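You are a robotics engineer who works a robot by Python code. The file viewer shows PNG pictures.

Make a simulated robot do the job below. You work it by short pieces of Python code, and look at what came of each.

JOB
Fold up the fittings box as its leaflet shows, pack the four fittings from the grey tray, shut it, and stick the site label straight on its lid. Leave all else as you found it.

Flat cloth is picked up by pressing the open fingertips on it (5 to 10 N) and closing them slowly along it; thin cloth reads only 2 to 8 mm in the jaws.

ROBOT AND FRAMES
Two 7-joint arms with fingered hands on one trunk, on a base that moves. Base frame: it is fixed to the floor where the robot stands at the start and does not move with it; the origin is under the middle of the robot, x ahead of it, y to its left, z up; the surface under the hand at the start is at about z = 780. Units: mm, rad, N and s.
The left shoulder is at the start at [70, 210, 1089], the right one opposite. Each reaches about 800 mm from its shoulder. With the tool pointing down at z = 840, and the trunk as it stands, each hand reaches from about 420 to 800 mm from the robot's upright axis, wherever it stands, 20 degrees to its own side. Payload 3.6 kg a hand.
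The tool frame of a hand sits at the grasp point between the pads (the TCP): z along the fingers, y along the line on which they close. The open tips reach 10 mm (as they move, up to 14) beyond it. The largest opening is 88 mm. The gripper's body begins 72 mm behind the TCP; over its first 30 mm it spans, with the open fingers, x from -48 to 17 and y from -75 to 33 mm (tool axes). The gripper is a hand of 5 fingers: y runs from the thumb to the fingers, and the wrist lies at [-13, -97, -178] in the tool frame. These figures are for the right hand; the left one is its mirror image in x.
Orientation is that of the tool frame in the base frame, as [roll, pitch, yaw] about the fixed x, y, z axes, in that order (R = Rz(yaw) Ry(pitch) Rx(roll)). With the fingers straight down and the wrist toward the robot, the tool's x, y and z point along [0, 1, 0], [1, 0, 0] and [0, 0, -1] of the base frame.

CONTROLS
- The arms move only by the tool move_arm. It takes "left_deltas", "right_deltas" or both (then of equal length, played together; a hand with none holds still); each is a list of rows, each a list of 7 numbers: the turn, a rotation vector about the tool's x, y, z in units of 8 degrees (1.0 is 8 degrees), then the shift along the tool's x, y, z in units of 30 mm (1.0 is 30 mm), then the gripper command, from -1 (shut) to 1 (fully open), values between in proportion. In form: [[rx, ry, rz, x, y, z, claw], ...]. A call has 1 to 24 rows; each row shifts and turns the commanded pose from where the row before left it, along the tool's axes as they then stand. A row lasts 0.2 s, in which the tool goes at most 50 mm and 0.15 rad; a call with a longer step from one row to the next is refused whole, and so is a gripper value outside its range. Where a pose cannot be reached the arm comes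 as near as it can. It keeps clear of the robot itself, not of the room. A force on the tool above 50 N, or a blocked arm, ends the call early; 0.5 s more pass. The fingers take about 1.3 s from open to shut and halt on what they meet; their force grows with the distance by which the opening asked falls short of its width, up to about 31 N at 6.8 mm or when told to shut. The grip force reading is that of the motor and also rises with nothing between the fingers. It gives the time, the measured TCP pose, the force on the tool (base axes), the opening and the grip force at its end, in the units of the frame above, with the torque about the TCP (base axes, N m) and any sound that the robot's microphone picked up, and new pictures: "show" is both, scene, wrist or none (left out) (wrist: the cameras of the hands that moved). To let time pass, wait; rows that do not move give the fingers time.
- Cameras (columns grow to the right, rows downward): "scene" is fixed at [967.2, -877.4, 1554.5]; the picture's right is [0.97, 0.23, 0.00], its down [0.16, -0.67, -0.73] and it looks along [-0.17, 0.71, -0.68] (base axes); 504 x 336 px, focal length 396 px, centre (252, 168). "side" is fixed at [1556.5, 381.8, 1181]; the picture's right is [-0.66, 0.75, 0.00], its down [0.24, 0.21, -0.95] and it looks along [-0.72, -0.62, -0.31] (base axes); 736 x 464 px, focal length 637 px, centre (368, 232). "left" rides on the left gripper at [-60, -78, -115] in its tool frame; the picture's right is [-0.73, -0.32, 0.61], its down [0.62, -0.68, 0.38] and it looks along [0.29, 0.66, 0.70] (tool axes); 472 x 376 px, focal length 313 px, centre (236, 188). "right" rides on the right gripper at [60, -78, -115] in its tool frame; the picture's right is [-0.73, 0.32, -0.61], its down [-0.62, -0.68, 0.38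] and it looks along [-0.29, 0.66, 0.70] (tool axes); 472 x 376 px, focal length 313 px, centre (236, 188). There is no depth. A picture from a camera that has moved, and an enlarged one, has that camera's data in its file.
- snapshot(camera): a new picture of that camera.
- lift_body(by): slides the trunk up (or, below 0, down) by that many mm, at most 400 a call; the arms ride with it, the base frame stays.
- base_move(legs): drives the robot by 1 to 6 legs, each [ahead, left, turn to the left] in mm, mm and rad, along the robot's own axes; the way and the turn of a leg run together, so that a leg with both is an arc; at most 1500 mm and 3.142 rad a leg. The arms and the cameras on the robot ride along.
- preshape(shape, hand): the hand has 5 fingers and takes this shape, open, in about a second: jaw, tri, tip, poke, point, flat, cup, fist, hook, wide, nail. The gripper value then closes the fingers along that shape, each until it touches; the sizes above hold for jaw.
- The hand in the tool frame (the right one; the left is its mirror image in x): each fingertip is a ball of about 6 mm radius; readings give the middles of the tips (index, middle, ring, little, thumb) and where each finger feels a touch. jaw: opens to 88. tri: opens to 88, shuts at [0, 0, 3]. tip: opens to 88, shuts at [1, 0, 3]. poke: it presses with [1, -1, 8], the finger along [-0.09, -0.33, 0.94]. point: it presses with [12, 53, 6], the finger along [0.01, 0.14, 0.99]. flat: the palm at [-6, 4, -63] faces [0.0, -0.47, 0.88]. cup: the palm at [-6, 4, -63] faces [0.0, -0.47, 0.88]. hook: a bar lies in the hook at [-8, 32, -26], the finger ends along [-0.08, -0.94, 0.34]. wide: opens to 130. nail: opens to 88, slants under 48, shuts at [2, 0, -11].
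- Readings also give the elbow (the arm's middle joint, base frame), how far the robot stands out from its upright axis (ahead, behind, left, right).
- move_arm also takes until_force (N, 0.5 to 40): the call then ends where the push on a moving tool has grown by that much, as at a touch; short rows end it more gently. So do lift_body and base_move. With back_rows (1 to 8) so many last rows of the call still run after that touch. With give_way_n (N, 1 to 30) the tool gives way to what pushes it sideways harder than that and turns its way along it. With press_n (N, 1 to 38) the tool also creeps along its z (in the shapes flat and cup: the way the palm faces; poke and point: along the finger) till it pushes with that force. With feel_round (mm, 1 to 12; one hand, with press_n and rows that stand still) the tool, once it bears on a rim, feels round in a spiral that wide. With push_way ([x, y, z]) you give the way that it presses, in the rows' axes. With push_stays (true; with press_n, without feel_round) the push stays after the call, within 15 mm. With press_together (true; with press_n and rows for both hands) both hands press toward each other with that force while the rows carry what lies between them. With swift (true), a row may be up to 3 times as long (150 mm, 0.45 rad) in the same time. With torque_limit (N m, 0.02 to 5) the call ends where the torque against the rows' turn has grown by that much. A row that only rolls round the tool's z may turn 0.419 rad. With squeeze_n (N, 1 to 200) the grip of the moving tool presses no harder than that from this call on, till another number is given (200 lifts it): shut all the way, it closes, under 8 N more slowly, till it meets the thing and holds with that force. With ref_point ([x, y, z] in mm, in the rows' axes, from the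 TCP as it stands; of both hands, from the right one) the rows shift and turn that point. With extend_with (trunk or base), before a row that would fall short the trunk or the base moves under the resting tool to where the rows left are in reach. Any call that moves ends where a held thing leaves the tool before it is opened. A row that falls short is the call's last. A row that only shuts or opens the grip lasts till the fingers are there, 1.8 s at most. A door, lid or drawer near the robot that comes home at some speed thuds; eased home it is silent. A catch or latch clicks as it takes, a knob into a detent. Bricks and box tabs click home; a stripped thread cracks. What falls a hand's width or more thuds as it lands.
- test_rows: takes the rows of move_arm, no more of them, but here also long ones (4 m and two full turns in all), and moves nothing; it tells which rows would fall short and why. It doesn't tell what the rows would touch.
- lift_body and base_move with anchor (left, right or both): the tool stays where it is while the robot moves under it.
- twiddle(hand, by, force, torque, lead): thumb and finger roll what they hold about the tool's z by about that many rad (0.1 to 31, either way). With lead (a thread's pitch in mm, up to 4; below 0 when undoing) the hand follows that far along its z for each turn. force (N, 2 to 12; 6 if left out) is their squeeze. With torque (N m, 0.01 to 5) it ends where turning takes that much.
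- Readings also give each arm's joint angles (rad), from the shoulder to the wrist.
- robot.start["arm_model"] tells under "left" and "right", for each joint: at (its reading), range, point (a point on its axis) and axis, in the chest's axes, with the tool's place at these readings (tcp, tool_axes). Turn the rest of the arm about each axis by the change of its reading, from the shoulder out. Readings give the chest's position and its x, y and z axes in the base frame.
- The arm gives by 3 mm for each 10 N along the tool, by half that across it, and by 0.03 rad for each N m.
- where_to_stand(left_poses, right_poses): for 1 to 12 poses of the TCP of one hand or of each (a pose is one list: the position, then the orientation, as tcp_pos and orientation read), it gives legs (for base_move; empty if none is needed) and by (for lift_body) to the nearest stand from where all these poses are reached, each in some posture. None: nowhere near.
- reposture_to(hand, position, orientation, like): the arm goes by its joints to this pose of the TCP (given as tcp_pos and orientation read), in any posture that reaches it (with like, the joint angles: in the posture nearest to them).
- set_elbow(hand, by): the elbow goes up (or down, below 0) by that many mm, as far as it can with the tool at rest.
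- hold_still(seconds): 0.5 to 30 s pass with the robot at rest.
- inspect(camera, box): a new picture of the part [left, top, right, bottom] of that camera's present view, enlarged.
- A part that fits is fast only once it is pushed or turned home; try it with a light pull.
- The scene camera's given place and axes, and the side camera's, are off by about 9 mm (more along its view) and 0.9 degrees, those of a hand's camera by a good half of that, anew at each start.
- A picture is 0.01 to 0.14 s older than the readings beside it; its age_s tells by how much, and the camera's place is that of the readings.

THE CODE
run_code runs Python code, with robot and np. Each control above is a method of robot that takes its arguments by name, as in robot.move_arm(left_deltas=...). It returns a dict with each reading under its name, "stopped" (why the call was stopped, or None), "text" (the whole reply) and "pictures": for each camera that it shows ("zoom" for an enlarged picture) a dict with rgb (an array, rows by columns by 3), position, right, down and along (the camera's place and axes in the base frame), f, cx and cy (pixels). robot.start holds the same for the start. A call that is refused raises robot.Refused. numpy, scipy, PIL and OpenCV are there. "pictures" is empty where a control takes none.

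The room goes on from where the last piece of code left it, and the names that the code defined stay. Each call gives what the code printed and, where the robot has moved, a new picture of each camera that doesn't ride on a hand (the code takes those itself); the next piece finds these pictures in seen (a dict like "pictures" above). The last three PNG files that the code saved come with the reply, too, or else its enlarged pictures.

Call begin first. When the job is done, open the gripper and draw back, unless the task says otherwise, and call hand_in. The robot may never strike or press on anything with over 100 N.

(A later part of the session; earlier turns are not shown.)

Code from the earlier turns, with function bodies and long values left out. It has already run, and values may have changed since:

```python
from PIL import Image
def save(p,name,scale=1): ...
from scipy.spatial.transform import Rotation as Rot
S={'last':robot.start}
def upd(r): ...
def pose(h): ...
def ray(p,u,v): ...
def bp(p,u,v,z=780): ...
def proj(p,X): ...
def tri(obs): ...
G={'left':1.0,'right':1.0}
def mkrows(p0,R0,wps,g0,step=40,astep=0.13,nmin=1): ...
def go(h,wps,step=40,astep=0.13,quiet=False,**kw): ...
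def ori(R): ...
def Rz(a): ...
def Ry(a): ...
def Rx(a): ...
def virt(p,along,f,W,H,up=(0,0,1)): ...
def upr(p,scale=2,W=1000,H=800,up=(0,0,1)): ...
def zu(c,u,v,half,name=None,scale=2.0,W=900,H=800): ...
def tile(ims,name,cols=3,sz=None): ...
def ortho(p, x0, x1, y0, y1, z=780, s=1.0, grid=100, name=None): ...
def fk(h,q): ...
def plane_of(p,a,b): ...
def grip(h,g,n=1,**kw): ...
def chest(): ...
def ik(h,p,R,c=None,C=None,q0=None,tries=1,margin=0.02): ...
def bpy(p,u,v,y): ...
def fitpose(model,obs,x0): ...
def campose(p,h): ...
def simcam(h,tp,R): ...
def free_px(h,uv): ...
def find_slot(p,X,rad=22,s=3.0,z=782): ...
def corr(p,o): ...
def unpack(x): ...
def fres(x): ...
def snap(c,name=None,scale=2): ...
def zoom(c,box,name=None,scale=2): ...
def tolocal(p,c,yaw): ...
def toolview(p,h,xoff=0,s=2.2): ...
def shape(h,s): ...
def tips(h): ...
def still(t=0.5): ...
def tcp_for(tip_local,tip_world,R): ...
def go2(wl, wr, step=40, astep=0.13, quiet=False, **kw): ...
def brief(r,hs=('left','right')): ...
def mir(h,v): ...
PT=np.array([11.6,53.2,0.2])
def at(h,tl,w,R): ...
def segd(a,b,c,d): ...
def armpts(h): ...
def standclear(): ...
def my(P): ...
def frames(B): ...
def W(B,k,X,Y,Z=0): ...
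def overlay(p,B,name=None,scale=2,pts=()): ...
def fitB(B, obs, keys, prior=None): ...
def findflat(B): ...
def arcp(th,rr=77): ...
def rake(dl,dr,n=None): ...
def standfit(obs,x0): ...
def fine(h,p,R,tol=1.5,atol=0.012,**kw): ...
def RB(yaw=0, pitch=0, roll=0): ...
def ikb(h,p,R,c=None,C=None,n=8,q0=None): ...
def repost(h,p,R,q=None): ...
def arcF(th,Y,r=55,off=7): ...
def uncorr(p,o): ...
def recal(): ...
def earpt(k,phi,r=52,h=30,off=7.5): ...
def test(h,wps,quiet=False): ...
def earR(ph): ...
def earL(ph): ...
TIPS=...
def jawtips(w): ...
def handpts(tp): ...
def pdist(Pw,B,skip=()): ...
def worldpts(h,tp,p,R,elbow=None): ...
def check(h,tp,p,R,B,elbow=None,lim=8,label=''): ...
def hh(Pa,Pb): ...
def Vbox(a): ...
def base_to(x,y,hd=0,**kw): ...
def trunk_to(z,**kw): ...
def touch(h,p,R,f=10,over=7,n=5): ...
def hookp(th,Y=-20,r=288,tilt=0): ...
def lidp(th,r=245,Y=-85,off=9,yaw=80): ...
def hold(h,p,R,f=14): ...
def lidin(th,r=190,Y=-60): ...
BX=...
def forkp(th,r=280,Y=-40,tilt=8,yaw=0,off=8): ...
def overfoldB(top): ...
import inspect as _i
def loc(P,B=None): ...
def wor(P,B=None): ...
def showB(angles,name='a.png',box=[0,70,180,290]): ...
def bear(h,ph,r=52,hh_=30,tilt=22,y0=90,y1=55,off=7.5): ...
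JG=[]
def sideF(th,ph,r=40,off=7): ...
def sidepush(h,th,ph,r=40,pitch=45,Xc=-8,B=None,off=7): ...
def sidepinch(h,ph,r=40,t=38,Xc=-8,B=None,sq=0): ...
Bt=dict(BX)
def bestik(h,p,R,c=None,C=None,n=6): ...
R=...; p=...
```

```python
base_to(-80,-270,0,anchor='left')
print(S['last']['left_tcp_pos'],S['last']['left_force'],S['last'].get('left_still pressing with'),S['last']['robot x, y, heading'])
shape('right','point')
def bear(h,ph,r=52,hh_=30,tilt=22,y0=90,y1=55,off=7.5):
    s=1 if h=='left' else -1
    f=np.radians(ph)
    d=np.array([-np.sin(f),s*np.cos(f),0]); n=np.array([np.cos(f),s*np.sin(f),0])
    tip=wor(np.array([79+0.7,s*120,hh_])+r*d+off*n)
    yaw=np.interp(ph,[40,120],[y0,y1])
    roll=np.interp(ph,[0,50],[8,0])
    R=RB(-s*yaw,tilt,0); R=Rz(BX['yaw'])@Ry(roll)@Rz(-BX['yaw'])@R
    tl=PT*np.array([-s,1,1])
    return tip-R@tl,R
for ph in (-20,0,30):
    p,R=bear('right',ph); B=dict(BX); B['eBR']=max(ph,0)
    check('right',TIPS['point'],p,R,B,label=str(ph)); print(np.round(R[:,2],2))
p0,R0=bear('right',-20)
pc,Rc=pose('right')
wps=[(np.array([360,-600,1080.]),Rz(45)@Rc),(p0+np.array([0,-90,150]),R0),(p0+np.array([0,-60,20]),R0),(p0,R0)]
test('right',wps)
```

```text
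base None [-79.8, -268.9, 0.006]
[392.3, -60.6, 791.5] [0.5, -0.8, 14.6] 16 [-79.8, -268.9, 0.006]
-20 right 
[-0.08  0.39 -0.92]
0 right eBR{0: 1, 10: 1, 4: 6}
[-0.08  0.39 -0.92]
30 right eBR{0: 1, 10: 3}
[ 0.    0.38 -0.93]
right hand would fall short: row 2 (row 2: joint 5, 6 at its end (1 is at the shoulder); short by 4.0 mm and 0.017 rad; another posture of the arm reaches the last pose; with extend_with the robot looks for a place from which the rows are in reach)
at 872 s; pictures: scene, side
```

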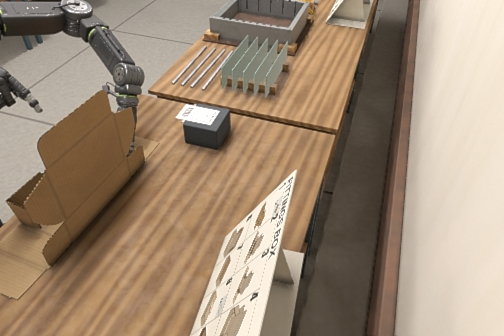

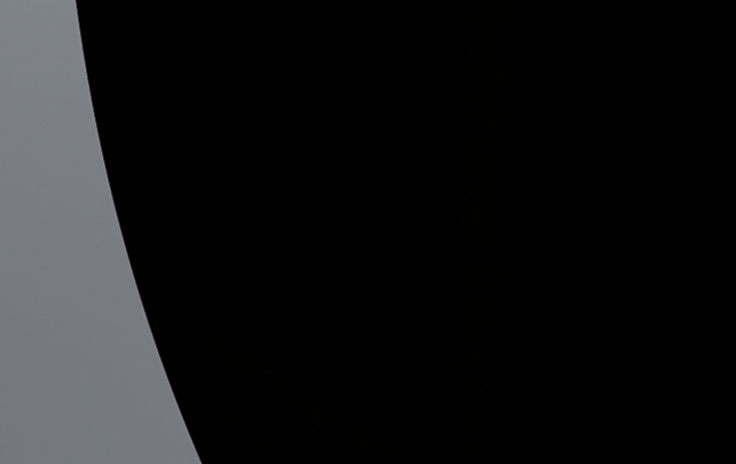

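```python
q=np.array(S['last']['right_joint angles'])
o=fk('right',q); print([np.round(x,1) if hasattr(x,'shape') else x for x in o])
print(chest())
import dis,io
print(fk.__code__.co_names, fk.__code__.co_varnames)
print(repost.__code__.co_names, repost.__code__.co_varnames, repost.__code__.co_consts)
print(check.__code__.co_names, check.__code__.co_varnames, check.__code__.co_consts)
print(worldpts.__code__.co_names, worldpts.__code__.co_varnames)
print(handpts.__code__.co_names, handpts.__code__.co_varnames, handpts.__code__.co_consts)
```

```text
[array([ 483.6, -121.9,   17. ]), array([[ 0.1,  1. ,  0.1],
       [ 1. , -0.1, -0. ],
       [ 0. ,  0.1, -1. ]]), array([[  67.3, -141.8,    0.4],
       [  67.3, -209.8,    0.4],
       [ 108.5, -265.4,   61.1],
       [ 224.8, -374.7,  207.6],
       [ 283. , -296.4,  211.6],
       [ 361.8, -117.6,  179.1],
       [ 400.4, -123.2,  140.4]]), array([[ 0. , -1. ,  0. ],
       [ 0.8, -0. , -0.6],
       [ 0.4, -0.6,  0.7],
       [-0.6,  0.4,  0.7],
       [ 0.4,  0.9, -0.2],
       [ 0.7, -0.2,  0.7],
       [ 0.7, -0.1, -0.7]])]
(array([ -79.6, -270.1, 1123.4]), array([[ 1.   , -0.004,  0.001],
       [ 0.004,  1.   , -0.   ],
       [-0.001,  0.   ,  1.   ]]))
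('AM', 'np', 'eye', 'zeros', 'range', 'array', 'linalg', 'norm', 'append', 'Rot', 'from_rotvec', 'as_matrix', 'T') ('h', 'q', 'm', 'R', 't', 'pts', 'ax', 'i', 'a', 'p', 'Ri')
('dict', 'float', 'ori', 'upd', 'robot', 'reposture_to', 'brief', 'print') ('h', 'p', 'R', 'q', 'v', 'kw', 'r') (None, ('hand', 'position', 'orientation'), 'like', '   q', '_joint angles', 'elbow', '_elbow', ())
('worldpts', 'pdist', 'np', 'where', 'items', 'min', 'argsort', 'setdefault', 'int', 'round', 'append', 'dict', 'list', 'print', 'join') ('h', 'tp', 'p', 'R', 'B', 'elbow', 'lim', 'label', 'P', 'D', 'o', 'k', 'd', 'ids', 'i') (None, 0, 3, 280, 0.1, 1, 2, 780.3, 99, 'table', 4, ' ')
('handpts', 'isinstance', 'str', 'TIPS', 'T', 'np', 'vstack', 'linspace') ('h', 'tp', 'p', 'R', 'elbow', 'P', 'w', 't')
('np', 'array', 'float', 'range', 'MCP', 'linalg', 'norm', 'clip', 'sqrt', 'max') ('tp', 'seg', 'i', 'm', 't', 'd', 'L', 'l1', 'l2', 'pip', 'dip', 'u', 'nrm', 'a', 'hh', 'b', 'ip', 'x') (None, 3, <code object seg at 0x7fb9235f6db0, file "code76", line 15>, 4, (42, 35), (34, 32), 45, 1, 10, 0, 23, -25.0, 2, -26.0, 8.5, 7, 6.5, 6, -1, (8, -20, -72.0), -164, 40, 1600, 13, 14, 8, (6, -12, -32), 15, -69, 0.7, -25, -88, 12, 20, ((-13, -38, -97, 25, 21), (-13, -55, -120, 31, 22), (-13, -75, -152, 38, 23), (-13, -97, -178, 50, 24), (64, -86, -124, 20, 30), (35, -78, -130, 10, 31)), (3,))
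at 872 s; pictures: none, as the robot has not moved
```

```python
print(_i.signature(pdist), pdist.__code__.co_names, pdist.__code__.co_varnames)
P=worldpts('right',TIPS['point'],p0,R0); print(P.shape,P[:3])
D=pdist(P,BX) if len(_i.signature(pdist).parameters)==2 else None
print(type(D), {k:(v.shape,round(v.min(),1)) for k,v in D.items()})
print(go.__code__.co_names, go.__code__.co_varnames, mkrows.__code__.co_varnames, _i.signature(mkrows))
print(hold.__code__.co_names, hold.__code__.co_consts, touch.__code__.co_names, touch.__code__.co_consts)
```

```text
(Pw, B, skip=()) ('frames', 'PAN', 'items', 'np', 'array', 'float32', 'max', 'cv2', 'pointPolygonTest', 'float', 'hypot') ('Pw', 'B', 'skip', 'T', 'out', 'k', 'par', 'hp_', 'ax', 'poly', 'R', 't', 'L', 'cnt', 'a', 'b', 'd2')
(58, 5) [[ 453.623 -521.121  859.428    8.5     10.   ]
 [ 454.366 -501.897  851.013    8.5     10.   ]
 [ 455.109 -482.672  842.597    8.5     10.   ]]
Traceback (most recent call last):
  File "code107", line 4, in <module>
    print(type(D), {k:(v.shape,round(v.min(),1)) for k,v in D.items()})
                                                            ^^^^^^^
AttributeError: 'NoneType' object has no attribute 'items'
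at 872 s; pictures: none, as the robot has not moved
```

```python
D=pdist(P,BX); print({k:round(float(v.min()),1) for k,v in D.items()})
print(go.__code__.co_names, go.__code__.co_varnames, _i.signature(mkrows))
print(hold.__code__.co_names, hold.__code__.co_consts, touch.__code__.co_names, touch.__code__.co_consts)
def fkw(h,q):
    c,C=chest(); p,R,pts,ax=fk(h,q); return c+C@p,C@R,c+C@pts[3]
def clr(h,tp,p,R,B=None,el=None,skip=()):
    B=B or BX
    P=worldpts(h,tp,p,R,el); D=pdist(P,B,skip)
    k=min(D,key=lambda k:D[k].min())
    onb=(P[:,0]>255+0.118*(P[:,1]+300)-P[:,3])
    tb=(P[onb,2]-P[onb,3]-780.3).min() if onb.any() else 999
    return k,round(float(D[k].min())),int(P[D[k].argmin(),4]),round(float(tb))
def jpath(h,q0,q1,tp,n=9,B=None):
    for t in np.linspace(0,1,n):
        q=np.array(q0)+(np.array(q1)-np.array(q0))*t
        p,R,el=fkw(h,q); print('  %.2f'%t,p.round(0),el.round(0),clr(h,tp,p,R,B,el))
pA=np.array([300,-650,1080.]); RA=Rz(20)@Rc
qA=ik('right',pA,RA,q0=q); print(qA)
pB=p0+np.array([-20,-120,170]); L=ikb('right',pB,R0)
for l in L[:3]: print(l)
```

```text
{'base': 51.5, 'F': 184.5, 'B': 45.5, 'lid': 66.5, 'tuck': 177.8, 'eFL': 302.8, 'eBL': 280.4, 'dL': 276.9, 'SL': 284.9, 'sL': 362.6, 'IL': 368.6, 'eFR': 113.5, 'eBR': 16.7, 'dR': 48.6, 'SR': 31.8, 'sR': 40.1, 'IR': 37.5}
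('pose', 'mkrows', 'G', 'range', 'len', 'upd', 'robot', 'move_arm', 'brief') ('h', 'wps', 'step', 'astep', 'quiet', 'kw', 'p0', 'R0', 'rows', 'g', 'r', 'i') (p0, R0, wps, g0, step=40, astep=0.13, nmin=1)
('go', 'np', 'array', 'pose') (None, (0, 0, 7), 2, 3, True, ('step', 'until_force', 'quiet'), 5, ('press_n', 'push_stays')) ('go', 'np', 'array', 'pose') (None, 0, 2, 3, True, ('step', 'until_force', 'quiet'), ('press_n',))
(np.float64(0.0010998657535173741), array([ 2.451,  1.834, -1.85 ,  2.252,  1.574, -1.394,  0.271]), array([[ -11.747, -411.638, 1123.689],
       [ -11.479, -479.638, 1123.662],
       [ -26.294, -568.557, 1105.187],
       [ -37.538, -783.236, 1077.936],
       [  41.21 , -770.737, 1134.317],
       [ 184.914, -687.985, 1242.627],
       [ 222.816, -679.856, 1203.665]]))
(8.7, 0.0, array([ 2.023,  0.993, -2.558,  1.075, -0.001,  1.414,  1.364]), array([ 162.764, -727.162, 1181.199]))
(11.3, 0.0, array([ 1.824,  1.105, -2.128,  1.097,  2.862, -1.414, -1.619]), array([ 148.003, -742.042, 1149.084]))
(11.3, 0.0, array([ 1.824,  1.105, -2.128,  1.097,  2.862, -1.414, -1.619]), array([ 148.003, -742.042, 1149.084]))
at 872 s; pictures: none, as the robot has not moved
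```

```python
def seqik(h,poses,q0):
    out=[];q=q0
    for p,R in poses:
        L=ikb(h,p,R,n=1,q0=q); e,m,q,el=L[0]; out.append((e,m,q,el))
    return out
for yaw,pitch,pB in [(60,35,[380,-640,960.]),(60,30,[380,-640,930.]),(70,35,[400,-640,930.]),(45,30,[380,-640,950.])]:
    RBB=RB(yaw,pitch,0); L=ikb('right',np.array(pB),RBB)
    print(yaw,pitch,pB); 
    for l in L[:2]: print('   ',l)
print(ikb('right',p0,R0)[:2])
print([ (j['range']) for j in robot.start['arm_model']['right']['joints']] if 'joints' in robot.start['arm_model']['right'] else robot.start['arm_model']['right'])
```

```text
60 35 [380, -640, 960.0]
    (0.0, 0.64, array([ 0.141,  1.741, -0.54 ,  1.733,  0.08 ,  0.774,  1.295]), array([   9.054, -784.412, 1164.083]))
    (0.0, 0.64, array([ 0.494,  1.68 , -0.82 ,  1.733, -0.068,  0.774,  1.412]), array([   1.331, -786.83 , 1143.895]))
60 30 [380, -640, 930.0]
    (0.0, 0.68, array([ 0.201,  1.665, -0.571,  1.726, -0.151,  0.732,  1.446]), array([  10.988, -786.42 , 1141.549]))
    (0.0, 0.68, array([ 0.193,  1.666, -0.564,  1.726, -0.148,  0.732,  1.443]), array([  11.145, -786.385, 1141.951]))
70 35 [400, -640, 930.0]
    (0.0, 0.39, array([ 0.852,  1.457, -1.101,  1.48 , -0.274,  1.024,  1.464]), array([  44.076, -781.214, 1093.67 ]))
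    (0.0, 0.35, array([ 0.344,  1.378, -0.475,  1.48 , -0.455,  1.065,  1.587]), array([  38.376, -777.93 , 1064.788]))
45 30 [380, -640, 950.0]
    (0.0, 0.57, array([ 0.365,  1.824, -0.791,  1.945,  0.153,  0.397,  1.318]), array([ -11.663, -781.769, 1184.179]))
    (0.0, 0.57, array([-0.384,  1.082,  0.538,  1.944,  1.868, -0.843, -0.732]), array([ -36.017, -757.594,  993.045]))
[(0.0, 0.24, array([ 1.199,  0.85 , -1.659,  0.996, -0.436,  1.176,  1.44 ]), array([ 197.472, -690.098, 1040.178])), (0.0, 0.24, array([ 1.199,  0.85 , -1.659,  0.996, -0.436,  1.176,  1.44 ]), array([ 197.472, -690.098, 1040.178]))]
{'at': [2.3822, 1.3186, -1.88792, 2.08427, 1.52856, -1.41319, 0.76288], 'range': [[-1.15192, 2.96706], [-0.40143, 2.56563], [-2.56563, 2.56563], [0.03491, 2.51327], [-2.86234, 2.86234], [-1.41372, 1.41372], [-3.00197, 3.00197]], 'point': [[67.3, -141.8, 0.4], [67.3, -209.8, 0.4], [83.1, -298.9, 17.1], [144.9, -499.9, 69.4], [223.4, -457.5, 109.1], [354.8, -322.3, 169.8], [388.0, -322.4, 126.0]], 'axis': [[0.0, -1.0, 0.0005], [0.7269, -0.0003, -0.6867], [0.1714, -0.9683, 0.1819], [-0.4833, 0.0782, 0.8719], [0.6636, 0.6824, 0.3066], [0.5501, -0.7228, 0.4182], [0.6049, -0.0004, -0.7963]], 'slides': [False, False, False, False, False, False, False], 'tcp': [452.3, -309.8, -7.6], 'tool_axes': [[0.0002, 1.0, -0.0004], [1.0, -0.0002, 0.0038], [0.0038, -0.0004, -1.0]]}
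at 872 s; pictures: none, as the robot has not moved
```

```python
qB=np.array([0.494,1.68,-0.82,1.733,-0.068,0.774,1.412]); pB=np.array([380,-640,960.]); RBB=RB(60,35,0)
print(q); jpath('right',q,qB,TIPS['point'])
print(); jpath('right',qA[1],qB,TIPS['point'])
```

```text
[ 2.543  0.649 -2.07   2.066  1.506 -1.26   1.501]
  0.00 [ 404. -390. 1140.] [ 147. -644. 1331.] ('tuck', 58, 0, 361)
  0.12 [ 448. -357. 1133.] [ 175. -675. 1273.] ('tuck', 65, 12, 361)
  0.25 [ 485. -358. 1133.] [ 181. -703. 1213.] ('tuck', 67, 13, 360)
  0.38 [ 514. -393. 1128.] [ 167. -728. 1160.] ('tuck', 70, 14, 340)
  0.50 [ 526. -448. 1111.] [ 137. -749. 1120.] ('tuck', 85, 14, 302)
  0.62 [ 516. -509. 1081.] [  98. -767. 1098.] ('tuck', 118, 14, 268)
  0.75 [ 486. -562. 1044.] [  57. -779. 1096.] ('dR', 115, 14, 234)
  0.88 [ 440. -605. 1002.] [  22. -786. 1113.] ('dR', 112, 0, 218)
  1.00 [ 380. -640.  960.] [   1. -787. 1144.] ('dR', 118, 0, 190)

  0.00 [ 300. -650. 1080.] [ -38. -783. 1078.] ('dR', 192, 0, 301)
  0.12 [ 351. -686. 1092.] [ -45. -784. 1093.] ('dR', 228, 0, 323)
  0.25 [ 393. -717. 1108.] [ -47. -785. 1108.] ('dR', 267, 14, 340)
  0.38 [ 424. -734. 1121.] [ -45. -786. 1122.] ('dR', 270, 30, 348)
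  0.50 [ 446. -732. 1125.] [ -38. -786. 1133.] ('dR', 260, 30, 339)
  0.62 [ 457. -713. 1112.] [ -30. -787. 1142.] ('dR', 249, 30, 313)
  0.75 [ 452. -684. 1078.] [ -19. -787. 1146.] ('dR', 220, 14, 280)
  0.88 [ 428. -657. 1024.] [  -8. -787. 1147.] ('dR', 157, 0, 245)
  1.00 [ 380. -640.  960.] [   1. -787. 1144.] ('dR', 118, 0, 190)
at 872 s; pictures: none, as the robot has not moved
```

```python
r=go('right',[(np.array([340,-600,1120.]),Rc)])
q=np.array(S['last']['right_joint angles']); jpath('right',q,qB,TIPS['point'],n=5)
repost('right',pB,RBB,qB)
wps=[(p0+np.array([0,-70,50]),R0),(p0+np.array([0,-40,5]),R0),(p0,R0)]
test('right',wps+[bear('right',a) for a in (0,30,60,90,120)])
```

```text
t=873.3 stop=-
  right p=[ 343.  -589.5 1122.6] o=[ 3.003 -0.008  1.43 ] F=[ 0.4 -0.4 -0.5] w=0.0 gf=0.0
  {'left_still pressing with': 16, 'right hand out of reach, approached as far as the arm can': 'row 6 (row 6: joint 1, 6 at its end (1 is at the shoulder); short by 12.0 mm and 0.0 rad)'}
  0.00 [ 342. -589. 1122.] [  24. -780. 1184.] ('dR', 178, 0, 343)
  0.25 [ 446. -594. 1130.] [  37. -783. 1151.] ('tuck', 193, 14, 365)
  0.50 [ 486. -622. 1118.] [  25. -786. 1128.] ('dR', 197, 14, 327)
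  0.75 [ 464. -635. 1061.] [   6. -787. 1127.] ('dR', 176, 14, 266)
  1.00 [ 380. -640.  961.] [   1. -787. 1144.] ('dR', 118, 0, 190)
t=877.5 stop=-
  right p=[ 380.  -641.2  960.1] o=[2.525 0.001 2.482] F=[-0.2  1.2  0.9] w=0.0 gf=0.1
  {'left_still pressing with': 16}
   q [0.565, 1.679, -0.895, 1.738, -0.066, 0.773, 1.398] elbow [2.2, -788.6, 1145.3]
every row is in reach
at 877 s; pictures: scene, side
```

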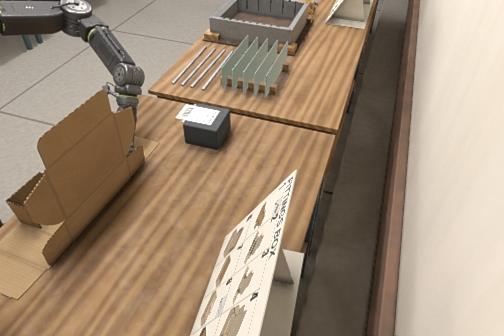

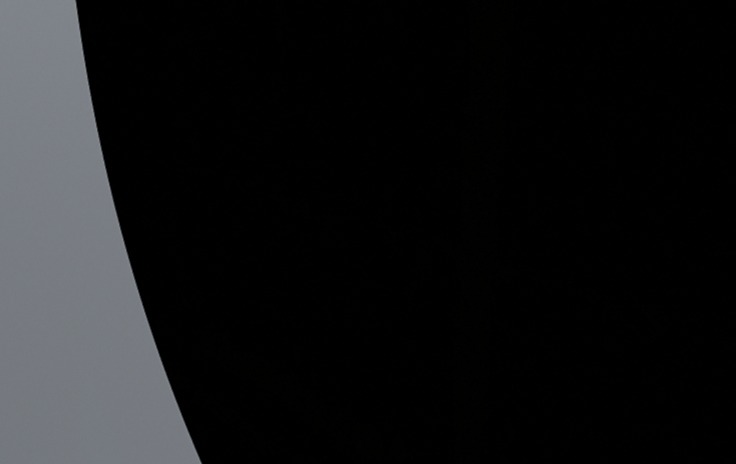

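```python
def lpath(h,wps,tp,B=None,n=4,skip=()):
    p,R=pose(h); worst=[]
    for w in wps:
        p1,R1=w[0],w[1]; rv=Rot.from_matrix(R.T@R1).as_rotvec(); o=[]
        for t in np.linspace(0,1,n+1)[1:]:
            o.append(clr(h,tp,p+(p1-p)*t,R@Rot.from_rotvec(rv*t).as_matrix(),B,None,skip))
        m=min(o,key=lambda x:x[1]); worst.append((m[0],m[1],m[2],min(x[3] for x in o)))
        p,R=p1,R1
    print(worst)
lpath('right',wps,TIPS['point'])
r=go('right',wps,step=30); fine('right',p0,R0)
print(loc(tips('right')[0]))
z=zoom('scene',[0,130,150,300]); a=overlay(z,BX,None,2)
pr=snap('right'); b=overlay(pr,BX,None,2)
tile([a,b],'a.png',2)
```

```text
[('eBR', 50, 0, 75), ('eBR', 25, 0, 30), ('eBR', 17, 4, 25)]
t=880.1 stop=-
  right p=[ 454.4 -518.   788.4] o=[ 2.762 -0.145  3.   ] F=[0.3 0.3 0.2] w=0.0 gf=0.0
  {'left_still pressing with': 16}
[ 103.904 -167.321   28.842]
Traceback (most recent call last):
  File "code112", line 15, in <module>
    tile([a,b],'a.png',2)
    ~~~~^^^^^^^^^^^^^^^^^
  File "code5", line 13, in tile
    Image.fromarray(np.vstack([np.hstack(ims[i:i+cols]) for i in range(0,len(ims),cols)])).save(name)
                               ~~~~~~~~~^^^^^^^^^^^^^^^
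ValueError: all the input array dimensions except for the concatenation axis must match exactly, but along dimension 0, the array at index 0 has size 672 and the array at index 1 has size 752
at 881 s; pictures: scene, side, 666_zoom.png
```

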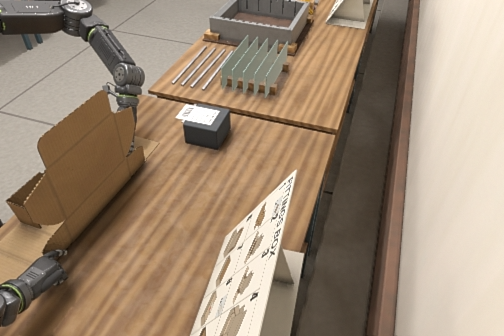

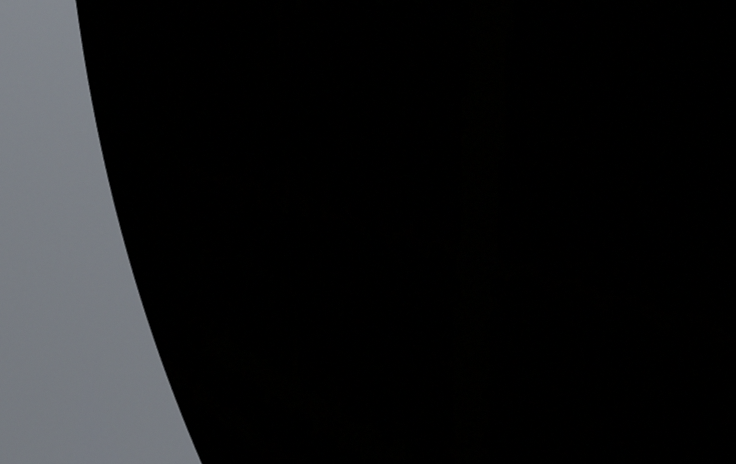

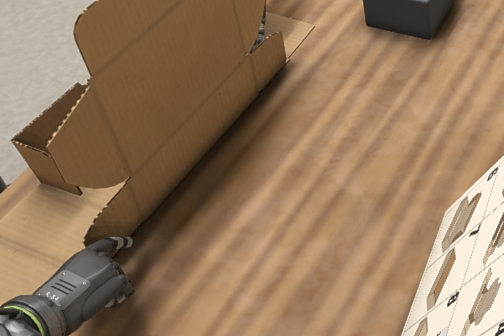

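```python
def two(a,b,name='a.png'):
    H=max(a.shape[0],b.shape[0])
    f=lambda x: np.pad(x,((0,H-x.shape[0]),(0,0),(0,0)))
    Image.fromarray(np.hstack([f(a),f(b)])).save(name)
r=upd(robot.move_arm(left_deltas=[[0,0,0,0,0,0,G['left']]]*5,press_n=28,push_stays=True))
print(S['last']['left_force'],S['last']['left_tcp_pos'])
r=go('right',[bear('right',a) for a in (-10,0,10,20,30,40,50,60)],step=10)
r=go('right',[bear('right',a) for a in (70,80,90,100,110,120)],step=10)
B=dict(BX); B['eBR']=120
z=zoom('scene',[0,130,150,300]); a=overlay(z,B,None,2)
pr=snap('right'); b=overlay(pr,B,None,2)
two(a,b,'a.png')
r=go('right',[bear('right',a) for a in (105,90,75,65)],step=12)
B['eBR']=90
z=zoom('scene',[0,130,150,300]); a=overlay(z,B,None,2)
pr=snap('right'); b=overlay(pr,B,None,2)
two(a,b,'b.png')
```

```text
[-0.1, -1.8, 28.2] [392.8, -62.4, 791.9]
t=885.4 stop=-
  right p=[ 383.  -491.7  792.5] o=[ 2.757 -0.001  2.852] F=[-0.1 -0.9 -0.1] w=0.0 gf=0.1 touch=[[16.4, 57.9, 4.4], None, None, None, None]
  {'left_still pressing with': 28}
t=888.2 stop=-
  right p=[ 363.6 -436.1  792.5] o=[2.759 0.    2.393] F=[ 0.5 -1.8  0. ] w=0.0 gf=0.1 touch=[[8.6, 59.3, 4.4], None, None, None, None]
  {'left_still pressing with': 28}
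t=890.1 stop=-
  right p=[ 381.6 -490.6  793.9] o=[2.754 0.001 2.812] F=[-0.4  0.  -0.2] w=0.0 gf=0.2
  {'left_still pressing with': 28}
at 890 s; pictures: scene, side, a.png, b.png
```

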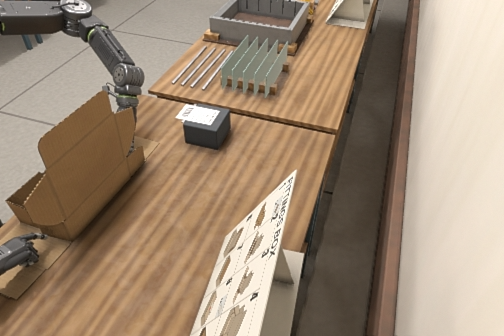

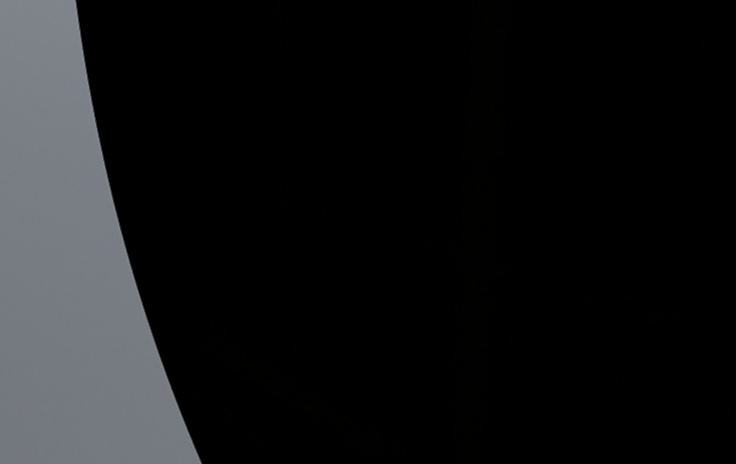

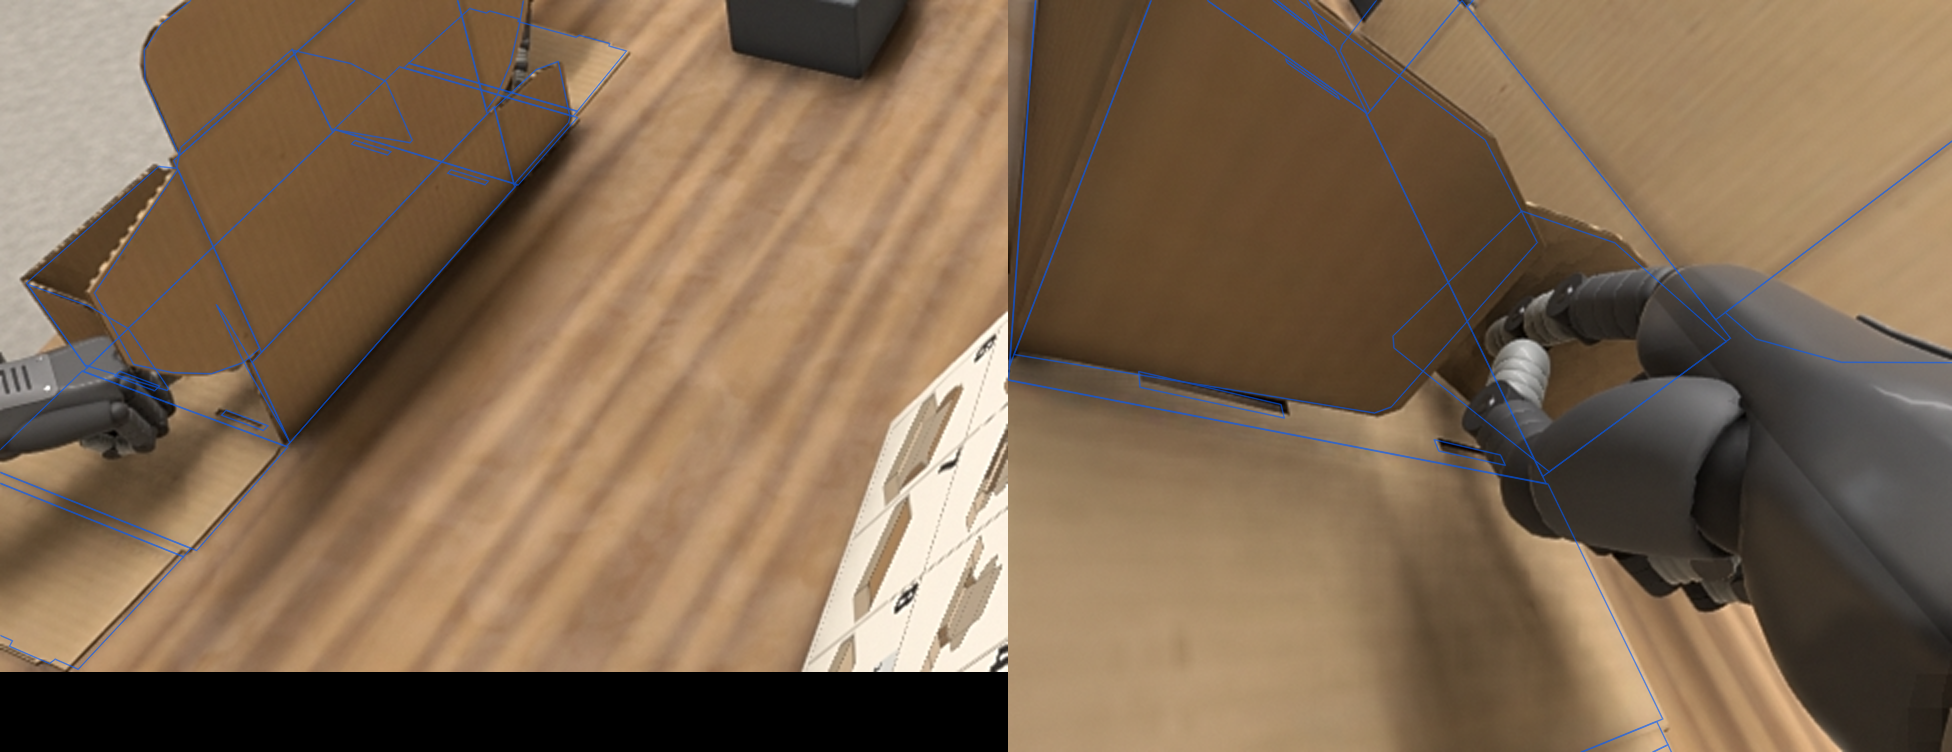

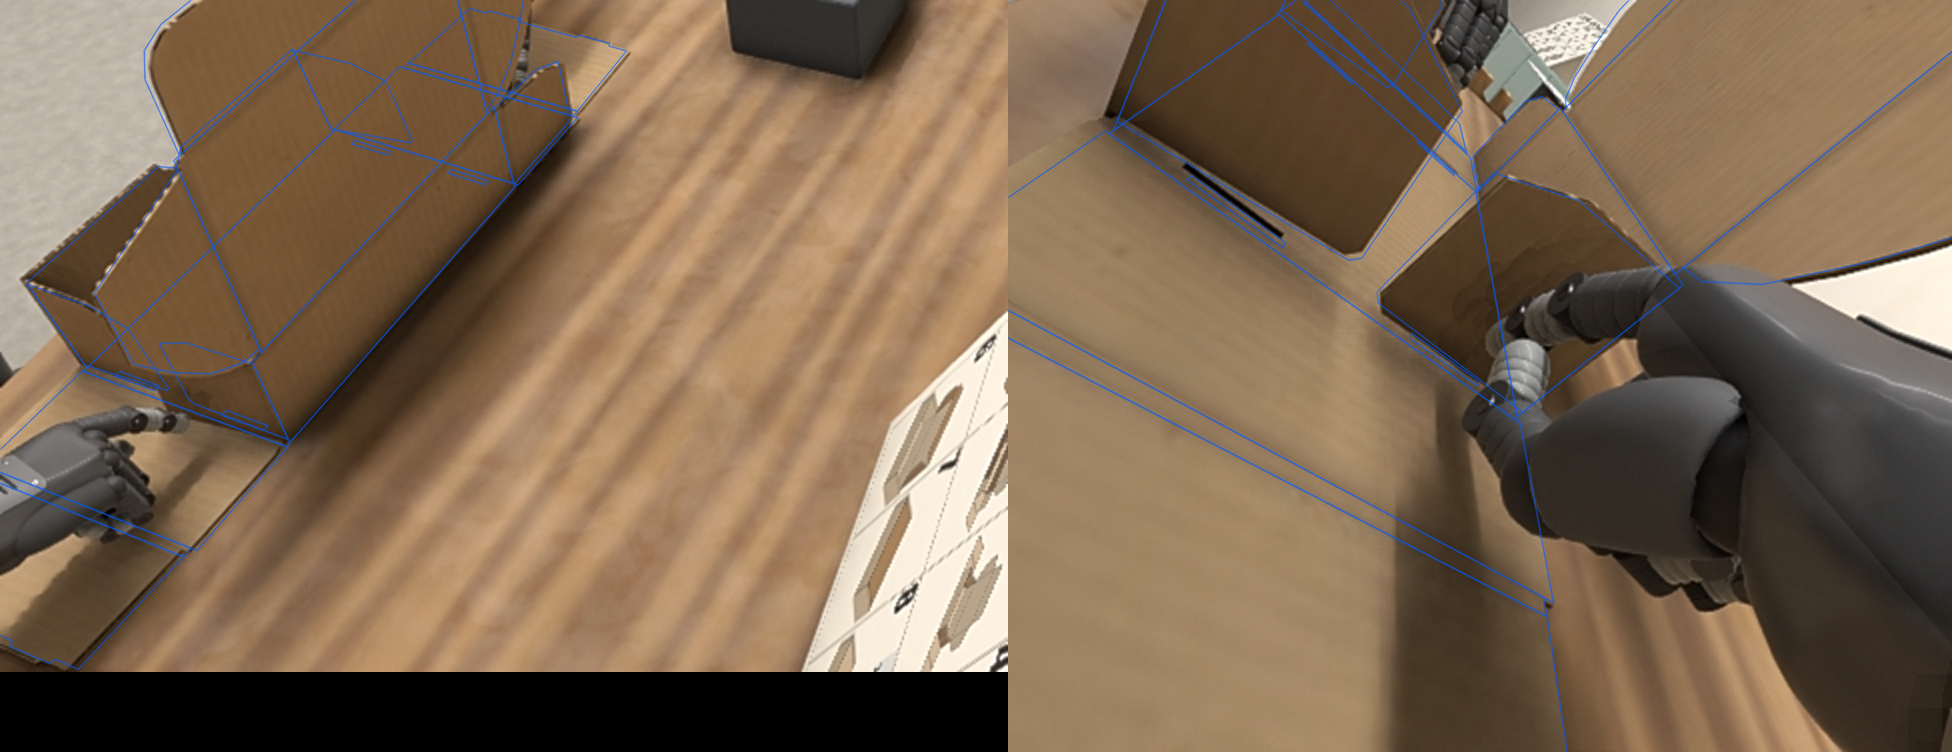

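```python
BX['eBR']=89; BX['B']=87.7
r=go('right',[bear('right',a) for a in (80,95,105,115,122.5)],step=12,quiet=True)
r=go('right',[bear('right',a) for a in (105,90,75,65)],step=14,quiet=True)
pr=snap('right'); b=overlay(pr,BX,'a.png',2)
Rh=RB(65,0,0); ph_=wor([0,-222,1+9])
r=go('right',[(ph_+np.array([0,-20,70]),Rh)])
shape('right','jaw'); grip('right',0.5,1); still(0.5)
lpath('right',[(ph_,Rh)],jawtips(62),skip=('SR','IR','sR'))
test('right',[(ph_,Rh)])
```

```text
t=895.6 stop=-
  right p=[ 340.8 -527.1  861.9] o=[-3.138  0.002  2.566] F=[ 0.7 -1.3  0.8] w=0.0 gf=0.0
  {'left_still pressing with': 28}
[('eBR', 46, 10, 2)]
every row is in reach
at 898 s; pictures: scene, side, a.png
```

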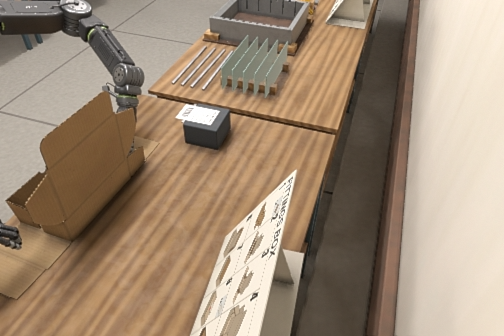

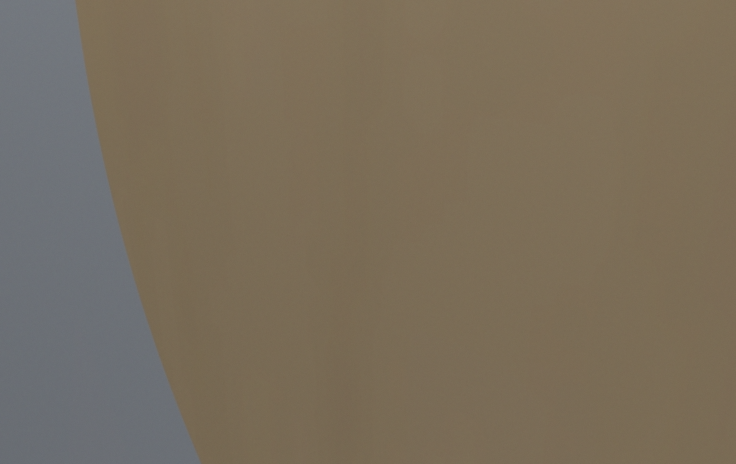

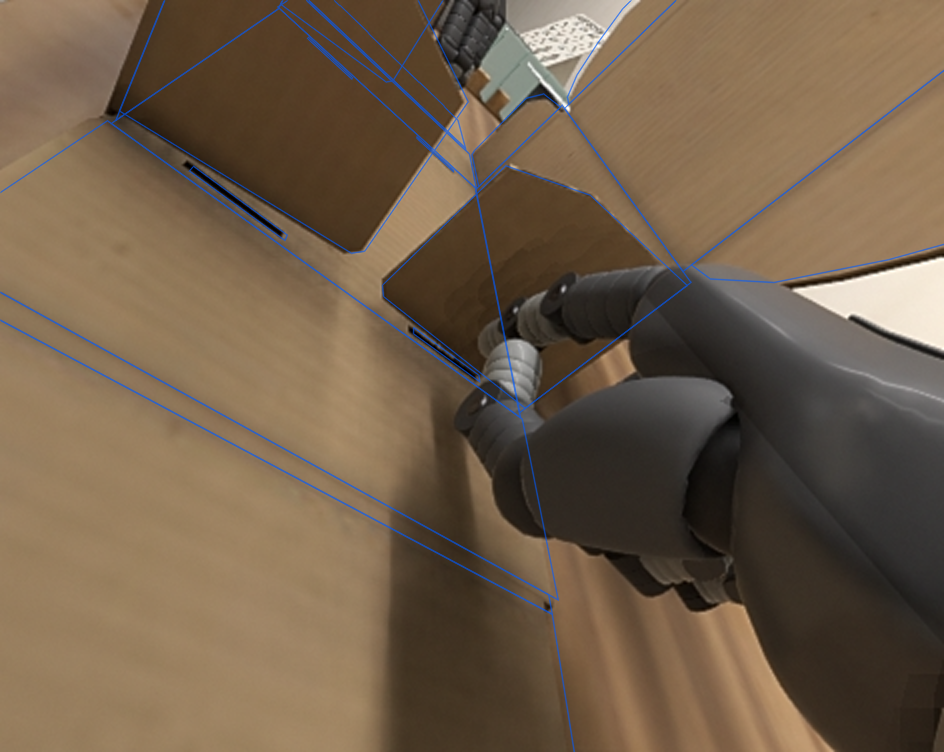

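```python
hold('right',ph_,Rh,26)
print(S['last']['right_force'],S['last']['right_tcp_pos'],S['last'].get('right_touch'))
p,R=pose('left')
r=go('left',[(p+np.array([0,0,8]),R)],step=4,quiet=True)
r=go('left',[(p+np.array([-10,10,70]),R,1.0)])
def bear2(ph,r=52,hh_=35,off=7.5):
    s=1; f=np.radians(ph)
    d=np.array([-np.sin(f),s*np.cos(f),0]); n=np.array([np.cos(f),s*np.sin(f),0])
    tip=wor(np.array([79+1.2,s*120,hh_])+r*d+off*n)
    yaw=np.interp(ph,[0,45,90,120],[25,50,70,70]); pit=np.interp(ph,[0,45,90],[0,5,18])
    R=RB(-yaw,pit,0)
    return tip-R@np.array([-5.8,48.8,2.4]),R
for ph in (-20,0,15,30,45,60,75,90,105,122):
    p,R=bear2(ph); B=dict(BX); B['eBL']=max(ph,0)
    check('left',TIPS['jaw'],p,R,B,lim=12,label=str(ph))
p0,R0=bear2(-20)
wps=[(p0+Rz(BX['yaw'])@np.array([-40,60,70]),R0),(p0+Rz(BX['yaw'])@np.array([0,50,20]),R0),(p0,R0)]
lpath('left',wps,TIPS['jaw'])
test('left',wps+[bear2(a) for a in (0,30,60,90,122)])
for w in wps:
    P=worldpts('left',TIPS['jaw'],w[0],w[1]); 
    d=np.linalg.norm(np.maximum(0,np.maximum(np.array([520,-5,780])-P[:,:3],P[:,:3]-np.array([670,135,872]))),axis=1)-P[:,3]; print('printer',d.min().round())
```

```text
t=906.9 stop=stopped in row 14 (right hand): the force on the tool changed by as much as was asked; the commanded pose now 
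  right p=[ 341.  -508.6  792.3] o=[-3.141  0.004  2.57 ] F=[-0.4  0.6  1.7] w=66.5 gf=0.1 touch=[None, [-7.3, 38.9, 9.8], None, None, None]
  {'left_still pressing with': 28}
t=908.5 stop=-
  right p=[ 340.  -508.4  791.6] o=[3.132 0.01  2.567] F=[-1.35  0.03 19.61] w=65.3 gf=0.1 touch=[[7.4, 42.6, 9.1], [-7.3, 38.5, 9.3], None, None, [2.9, -46.3, 8.0]]
  {'left_still pressing with': 28, 'right_still pressing with': 26}
[-1.3, -0.7, 26.8] [340.0, -508.4, 791.6] [[7.4, 42.6, 9.1], [-7.3, 38.5, 9.3], None, None, [2.9, -46.3, 8.0]]
t=911.1 stop=-
  left p=[381.6 -50.7 855.8] o=[ 3.114 -0.004  0.119] F=[ 0.1 -0.4 -0.2] w=87.0 gf=0.0
  {'right_still pressing with': 26}
-20 left eBL{10: 8} dL{20: 10, 10: 10}
0 left eBL{10: -4, 0: 2, 11: 6, 1: 8}
15 left eBL{10: -5, 0: 2, 11: 9}
30 left eBL{10: -5, 0: 1, 11: 11}
45 left eBL{10: -4, 0: 1, 11: 11}
60 left eBL{10: -1, 0: 1, 11: 11}
75 left eBL{0: 0, 10: 1, 1: 9, 11: 10} IL{4: 6} table{4: 8}
90 left eBL{0: 0, 10: 2, 1: 4, 11: 6} SL{4: 11} sL{4: 5} IL{4: -2, 14: 11} table{4: 1}
105 left eBL{0: 0, 1: 1, 11: 3, 10: 3} SL{4: -1, 14: 11} sL{4: -2, 14: 11} IL{4: -1, 14: 11} table{4: 1}
122 left B{3: 5, 13: 7} eBL{2: -6, 1: -4, 12: -3, 11: -2} dL{13: 11} SL{4: -2, 14: 11} sL{4: 5} IL{4: 11} table{4: 1}
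[('dL', 40, 10, 75), ('eBL', 23, 0, 50), ('eBL', 8, 10, 30)]
every row is in reach
printer 50.0
printer 36.0
printer 76.0
at 911 s; pictures: scene, side
```

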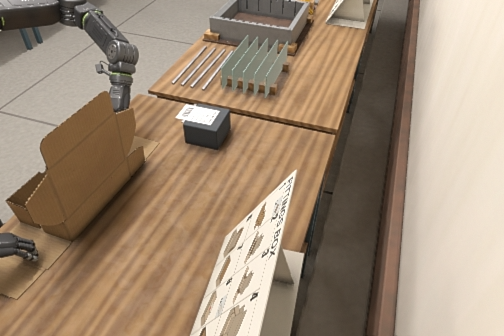

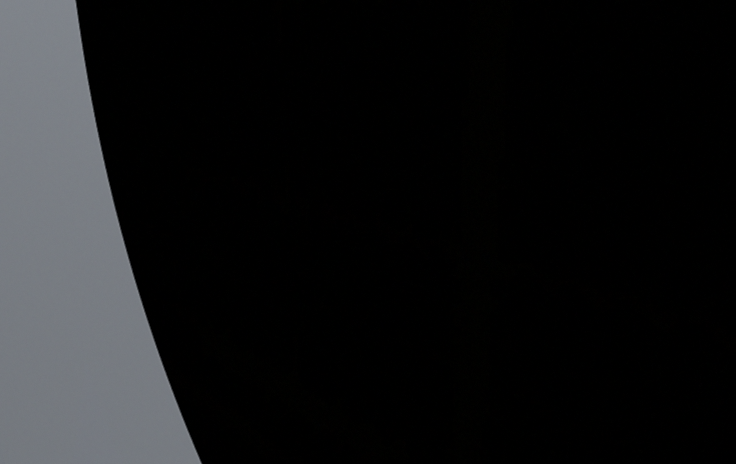

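```python
def bear2(ph,r=52,hh_=42,off=7.5):
    s=1; f=np.radians(ph)
    d=np.array([-np.sin(f),s*np.cos(f),0]); n=np.array([np.cos(f),s*np.sin(f),0])
    tip=wor(np.array([79+1.2,s*120,hh_])+r*d+off*n)
    yaw=np.interp(ph,[0,45,75],[28,48,55]); pit=np.interp(ph,[0,45,90],[0,3,8])
    R=RB(-yaw,pit,0)
    return tip-R@np.array([-5.8,48.8,2.4]),R
p0,R0=bear2(-18)
wps=[(p0+Rz(BX['yaw'])@np.array([-35,45,70]),R0),(p0+Rz(BX['yaw'])@np.array([0,35,25]),R0),(p0,R0)]
lpath('left',wps,TIPS['jaw'])
r=go('left',wps,step=20)
pl=snap('left'); a=overlay(pl,BX,None,2)
print(loc(tips('left')[0]))
r=go('left',[bear2(a_) for a_ in (-8,0,10,20,30,40,50,60,72)],step=10)
B=dict(BX); B['eBL']=72
pl=snap('left'); b=overlay(pl,B,None,2)
two(a,b,'a.png')
```

```text
[('dL', 25, 10, 77), ('eBL', 19, 0, 62), ('dL', 7, 10, 37)]
t=914.3 stop=-
  left p=[ 462.7 -101.6  827. ] o=[3.138 0.001 0.944] F=[-0.1  0.5 -0.4] w=87.0 gf=0.1
  {'right_still pressing with': 26}
[102.576 170.239  43.07 ]
t=917.8 stop=-
  left p=[ 403.9 -107.   820.7] o=[3.037 0.003 0.487] F=[0.5 0.7 0. ] w=84.5 gf=0.1 touch=[[-8.7, 54.5, -1.4], None, None, None, None]
  {'right_still pressing with': 26}
at 918 s; pictures: scene, side, a.png
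```

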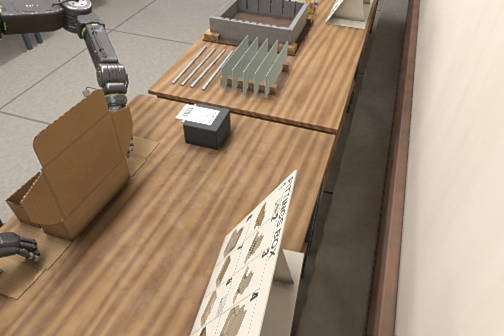

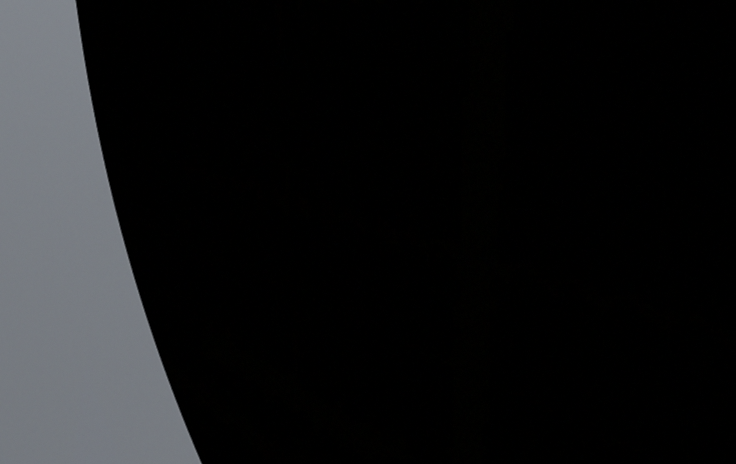

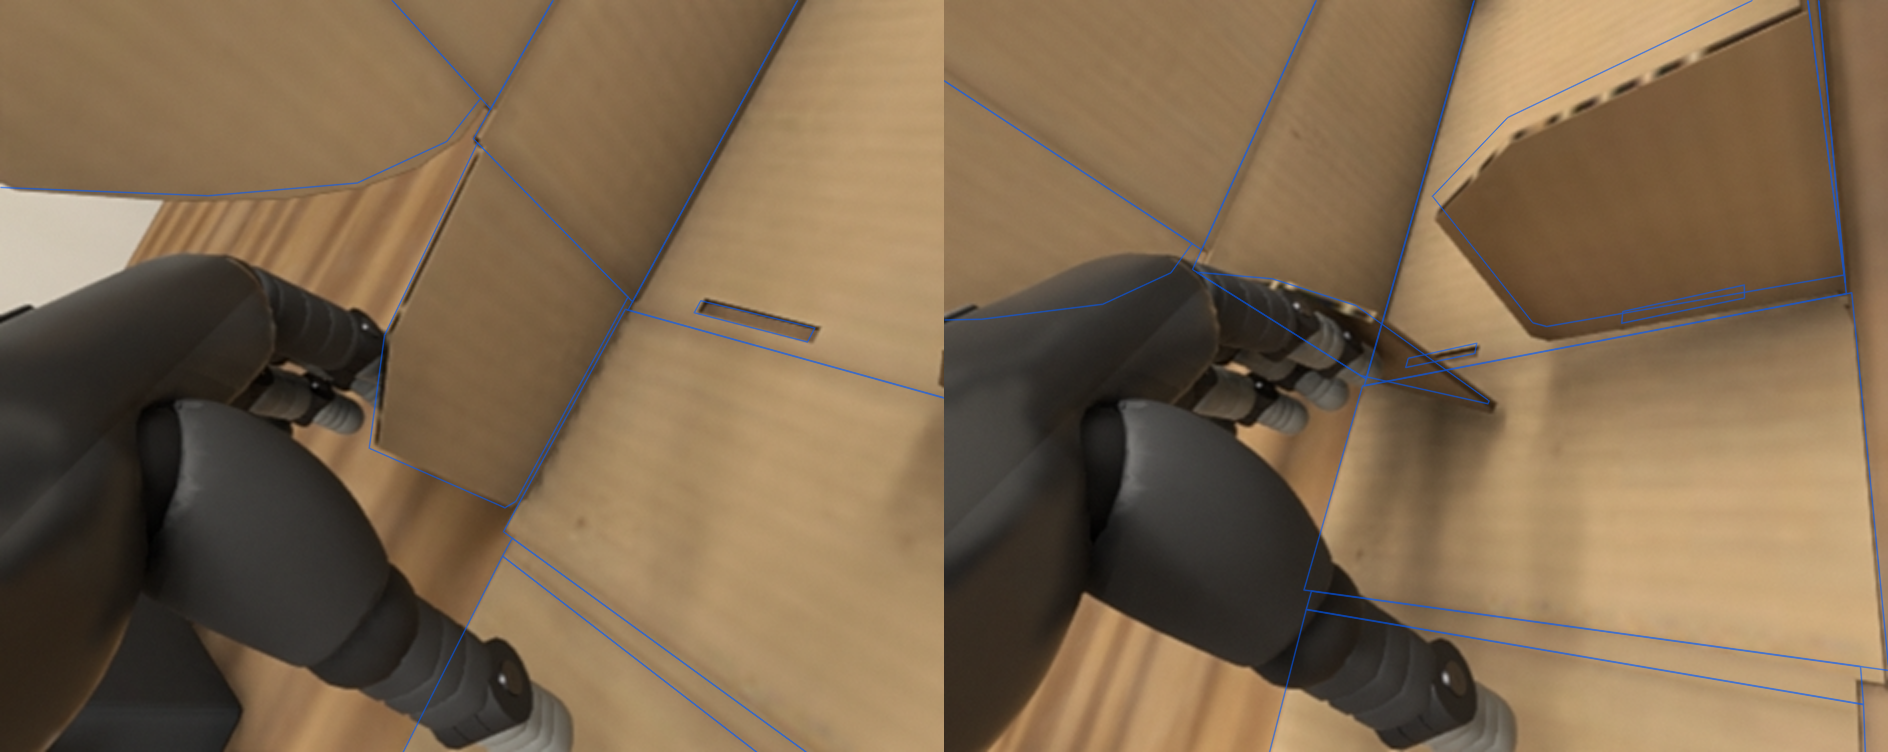

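```python
p,R=bear2(35)
r=go('left',[bear2(55),bear2(38),(p+Rz(BX['yaw'])@np.array([-10,45,20]),R)],step=15,quiet=True)
shape('left','point')
def bear3(ph,r=52,hh_=30,off=7.5):
    f=np.radians(ph); d=np.array([-np.sin(f),np.cos(f),0]); n=np.array([np.cos(f),np.sin(f),0])
    tip=wor(np.array([80,120,hh_])+r*d+off*n); R=RB(-np.interp(ph,[30,70,120],[75,72,55]),22,0)
    return tip-R@(PT*np.array([-1,1,1])),R
for ph in (30,48,60,90,122):
    p,R=bear3(ph); B=dict(BX); B['eBL']=max(ph,48)
    check('left',TIPS['point'],p,R,B,lim=10,label=str(ph))
p,R=bear3(30)
wps=[(p+Rz(BX['yaw'])@np.array([-5,30,10]),R),(p,R)]
B=dict(BX); B['eBL']=48; lpath('left',wps,TIPS['point'],B)
test('left',wps+[bear3(a) for a in (60,90,122)])
pl=snap('left'); overlay(pl,B,'a.png',2)
```

```text
30 left 
48 left eBL{0: 0, 10: 2}
60 left eBL{0: 0, 10: 3}
90 left eBL{0: 0, 10: 4}
122 left eFL{14: 10} eBL{0: 1, 10: 5}
[('eBL', 32, 0, 35), ('eBL', 16, 0, 25)]
every row is in reach
at 922 s; pictures: scene, side, a.png
```

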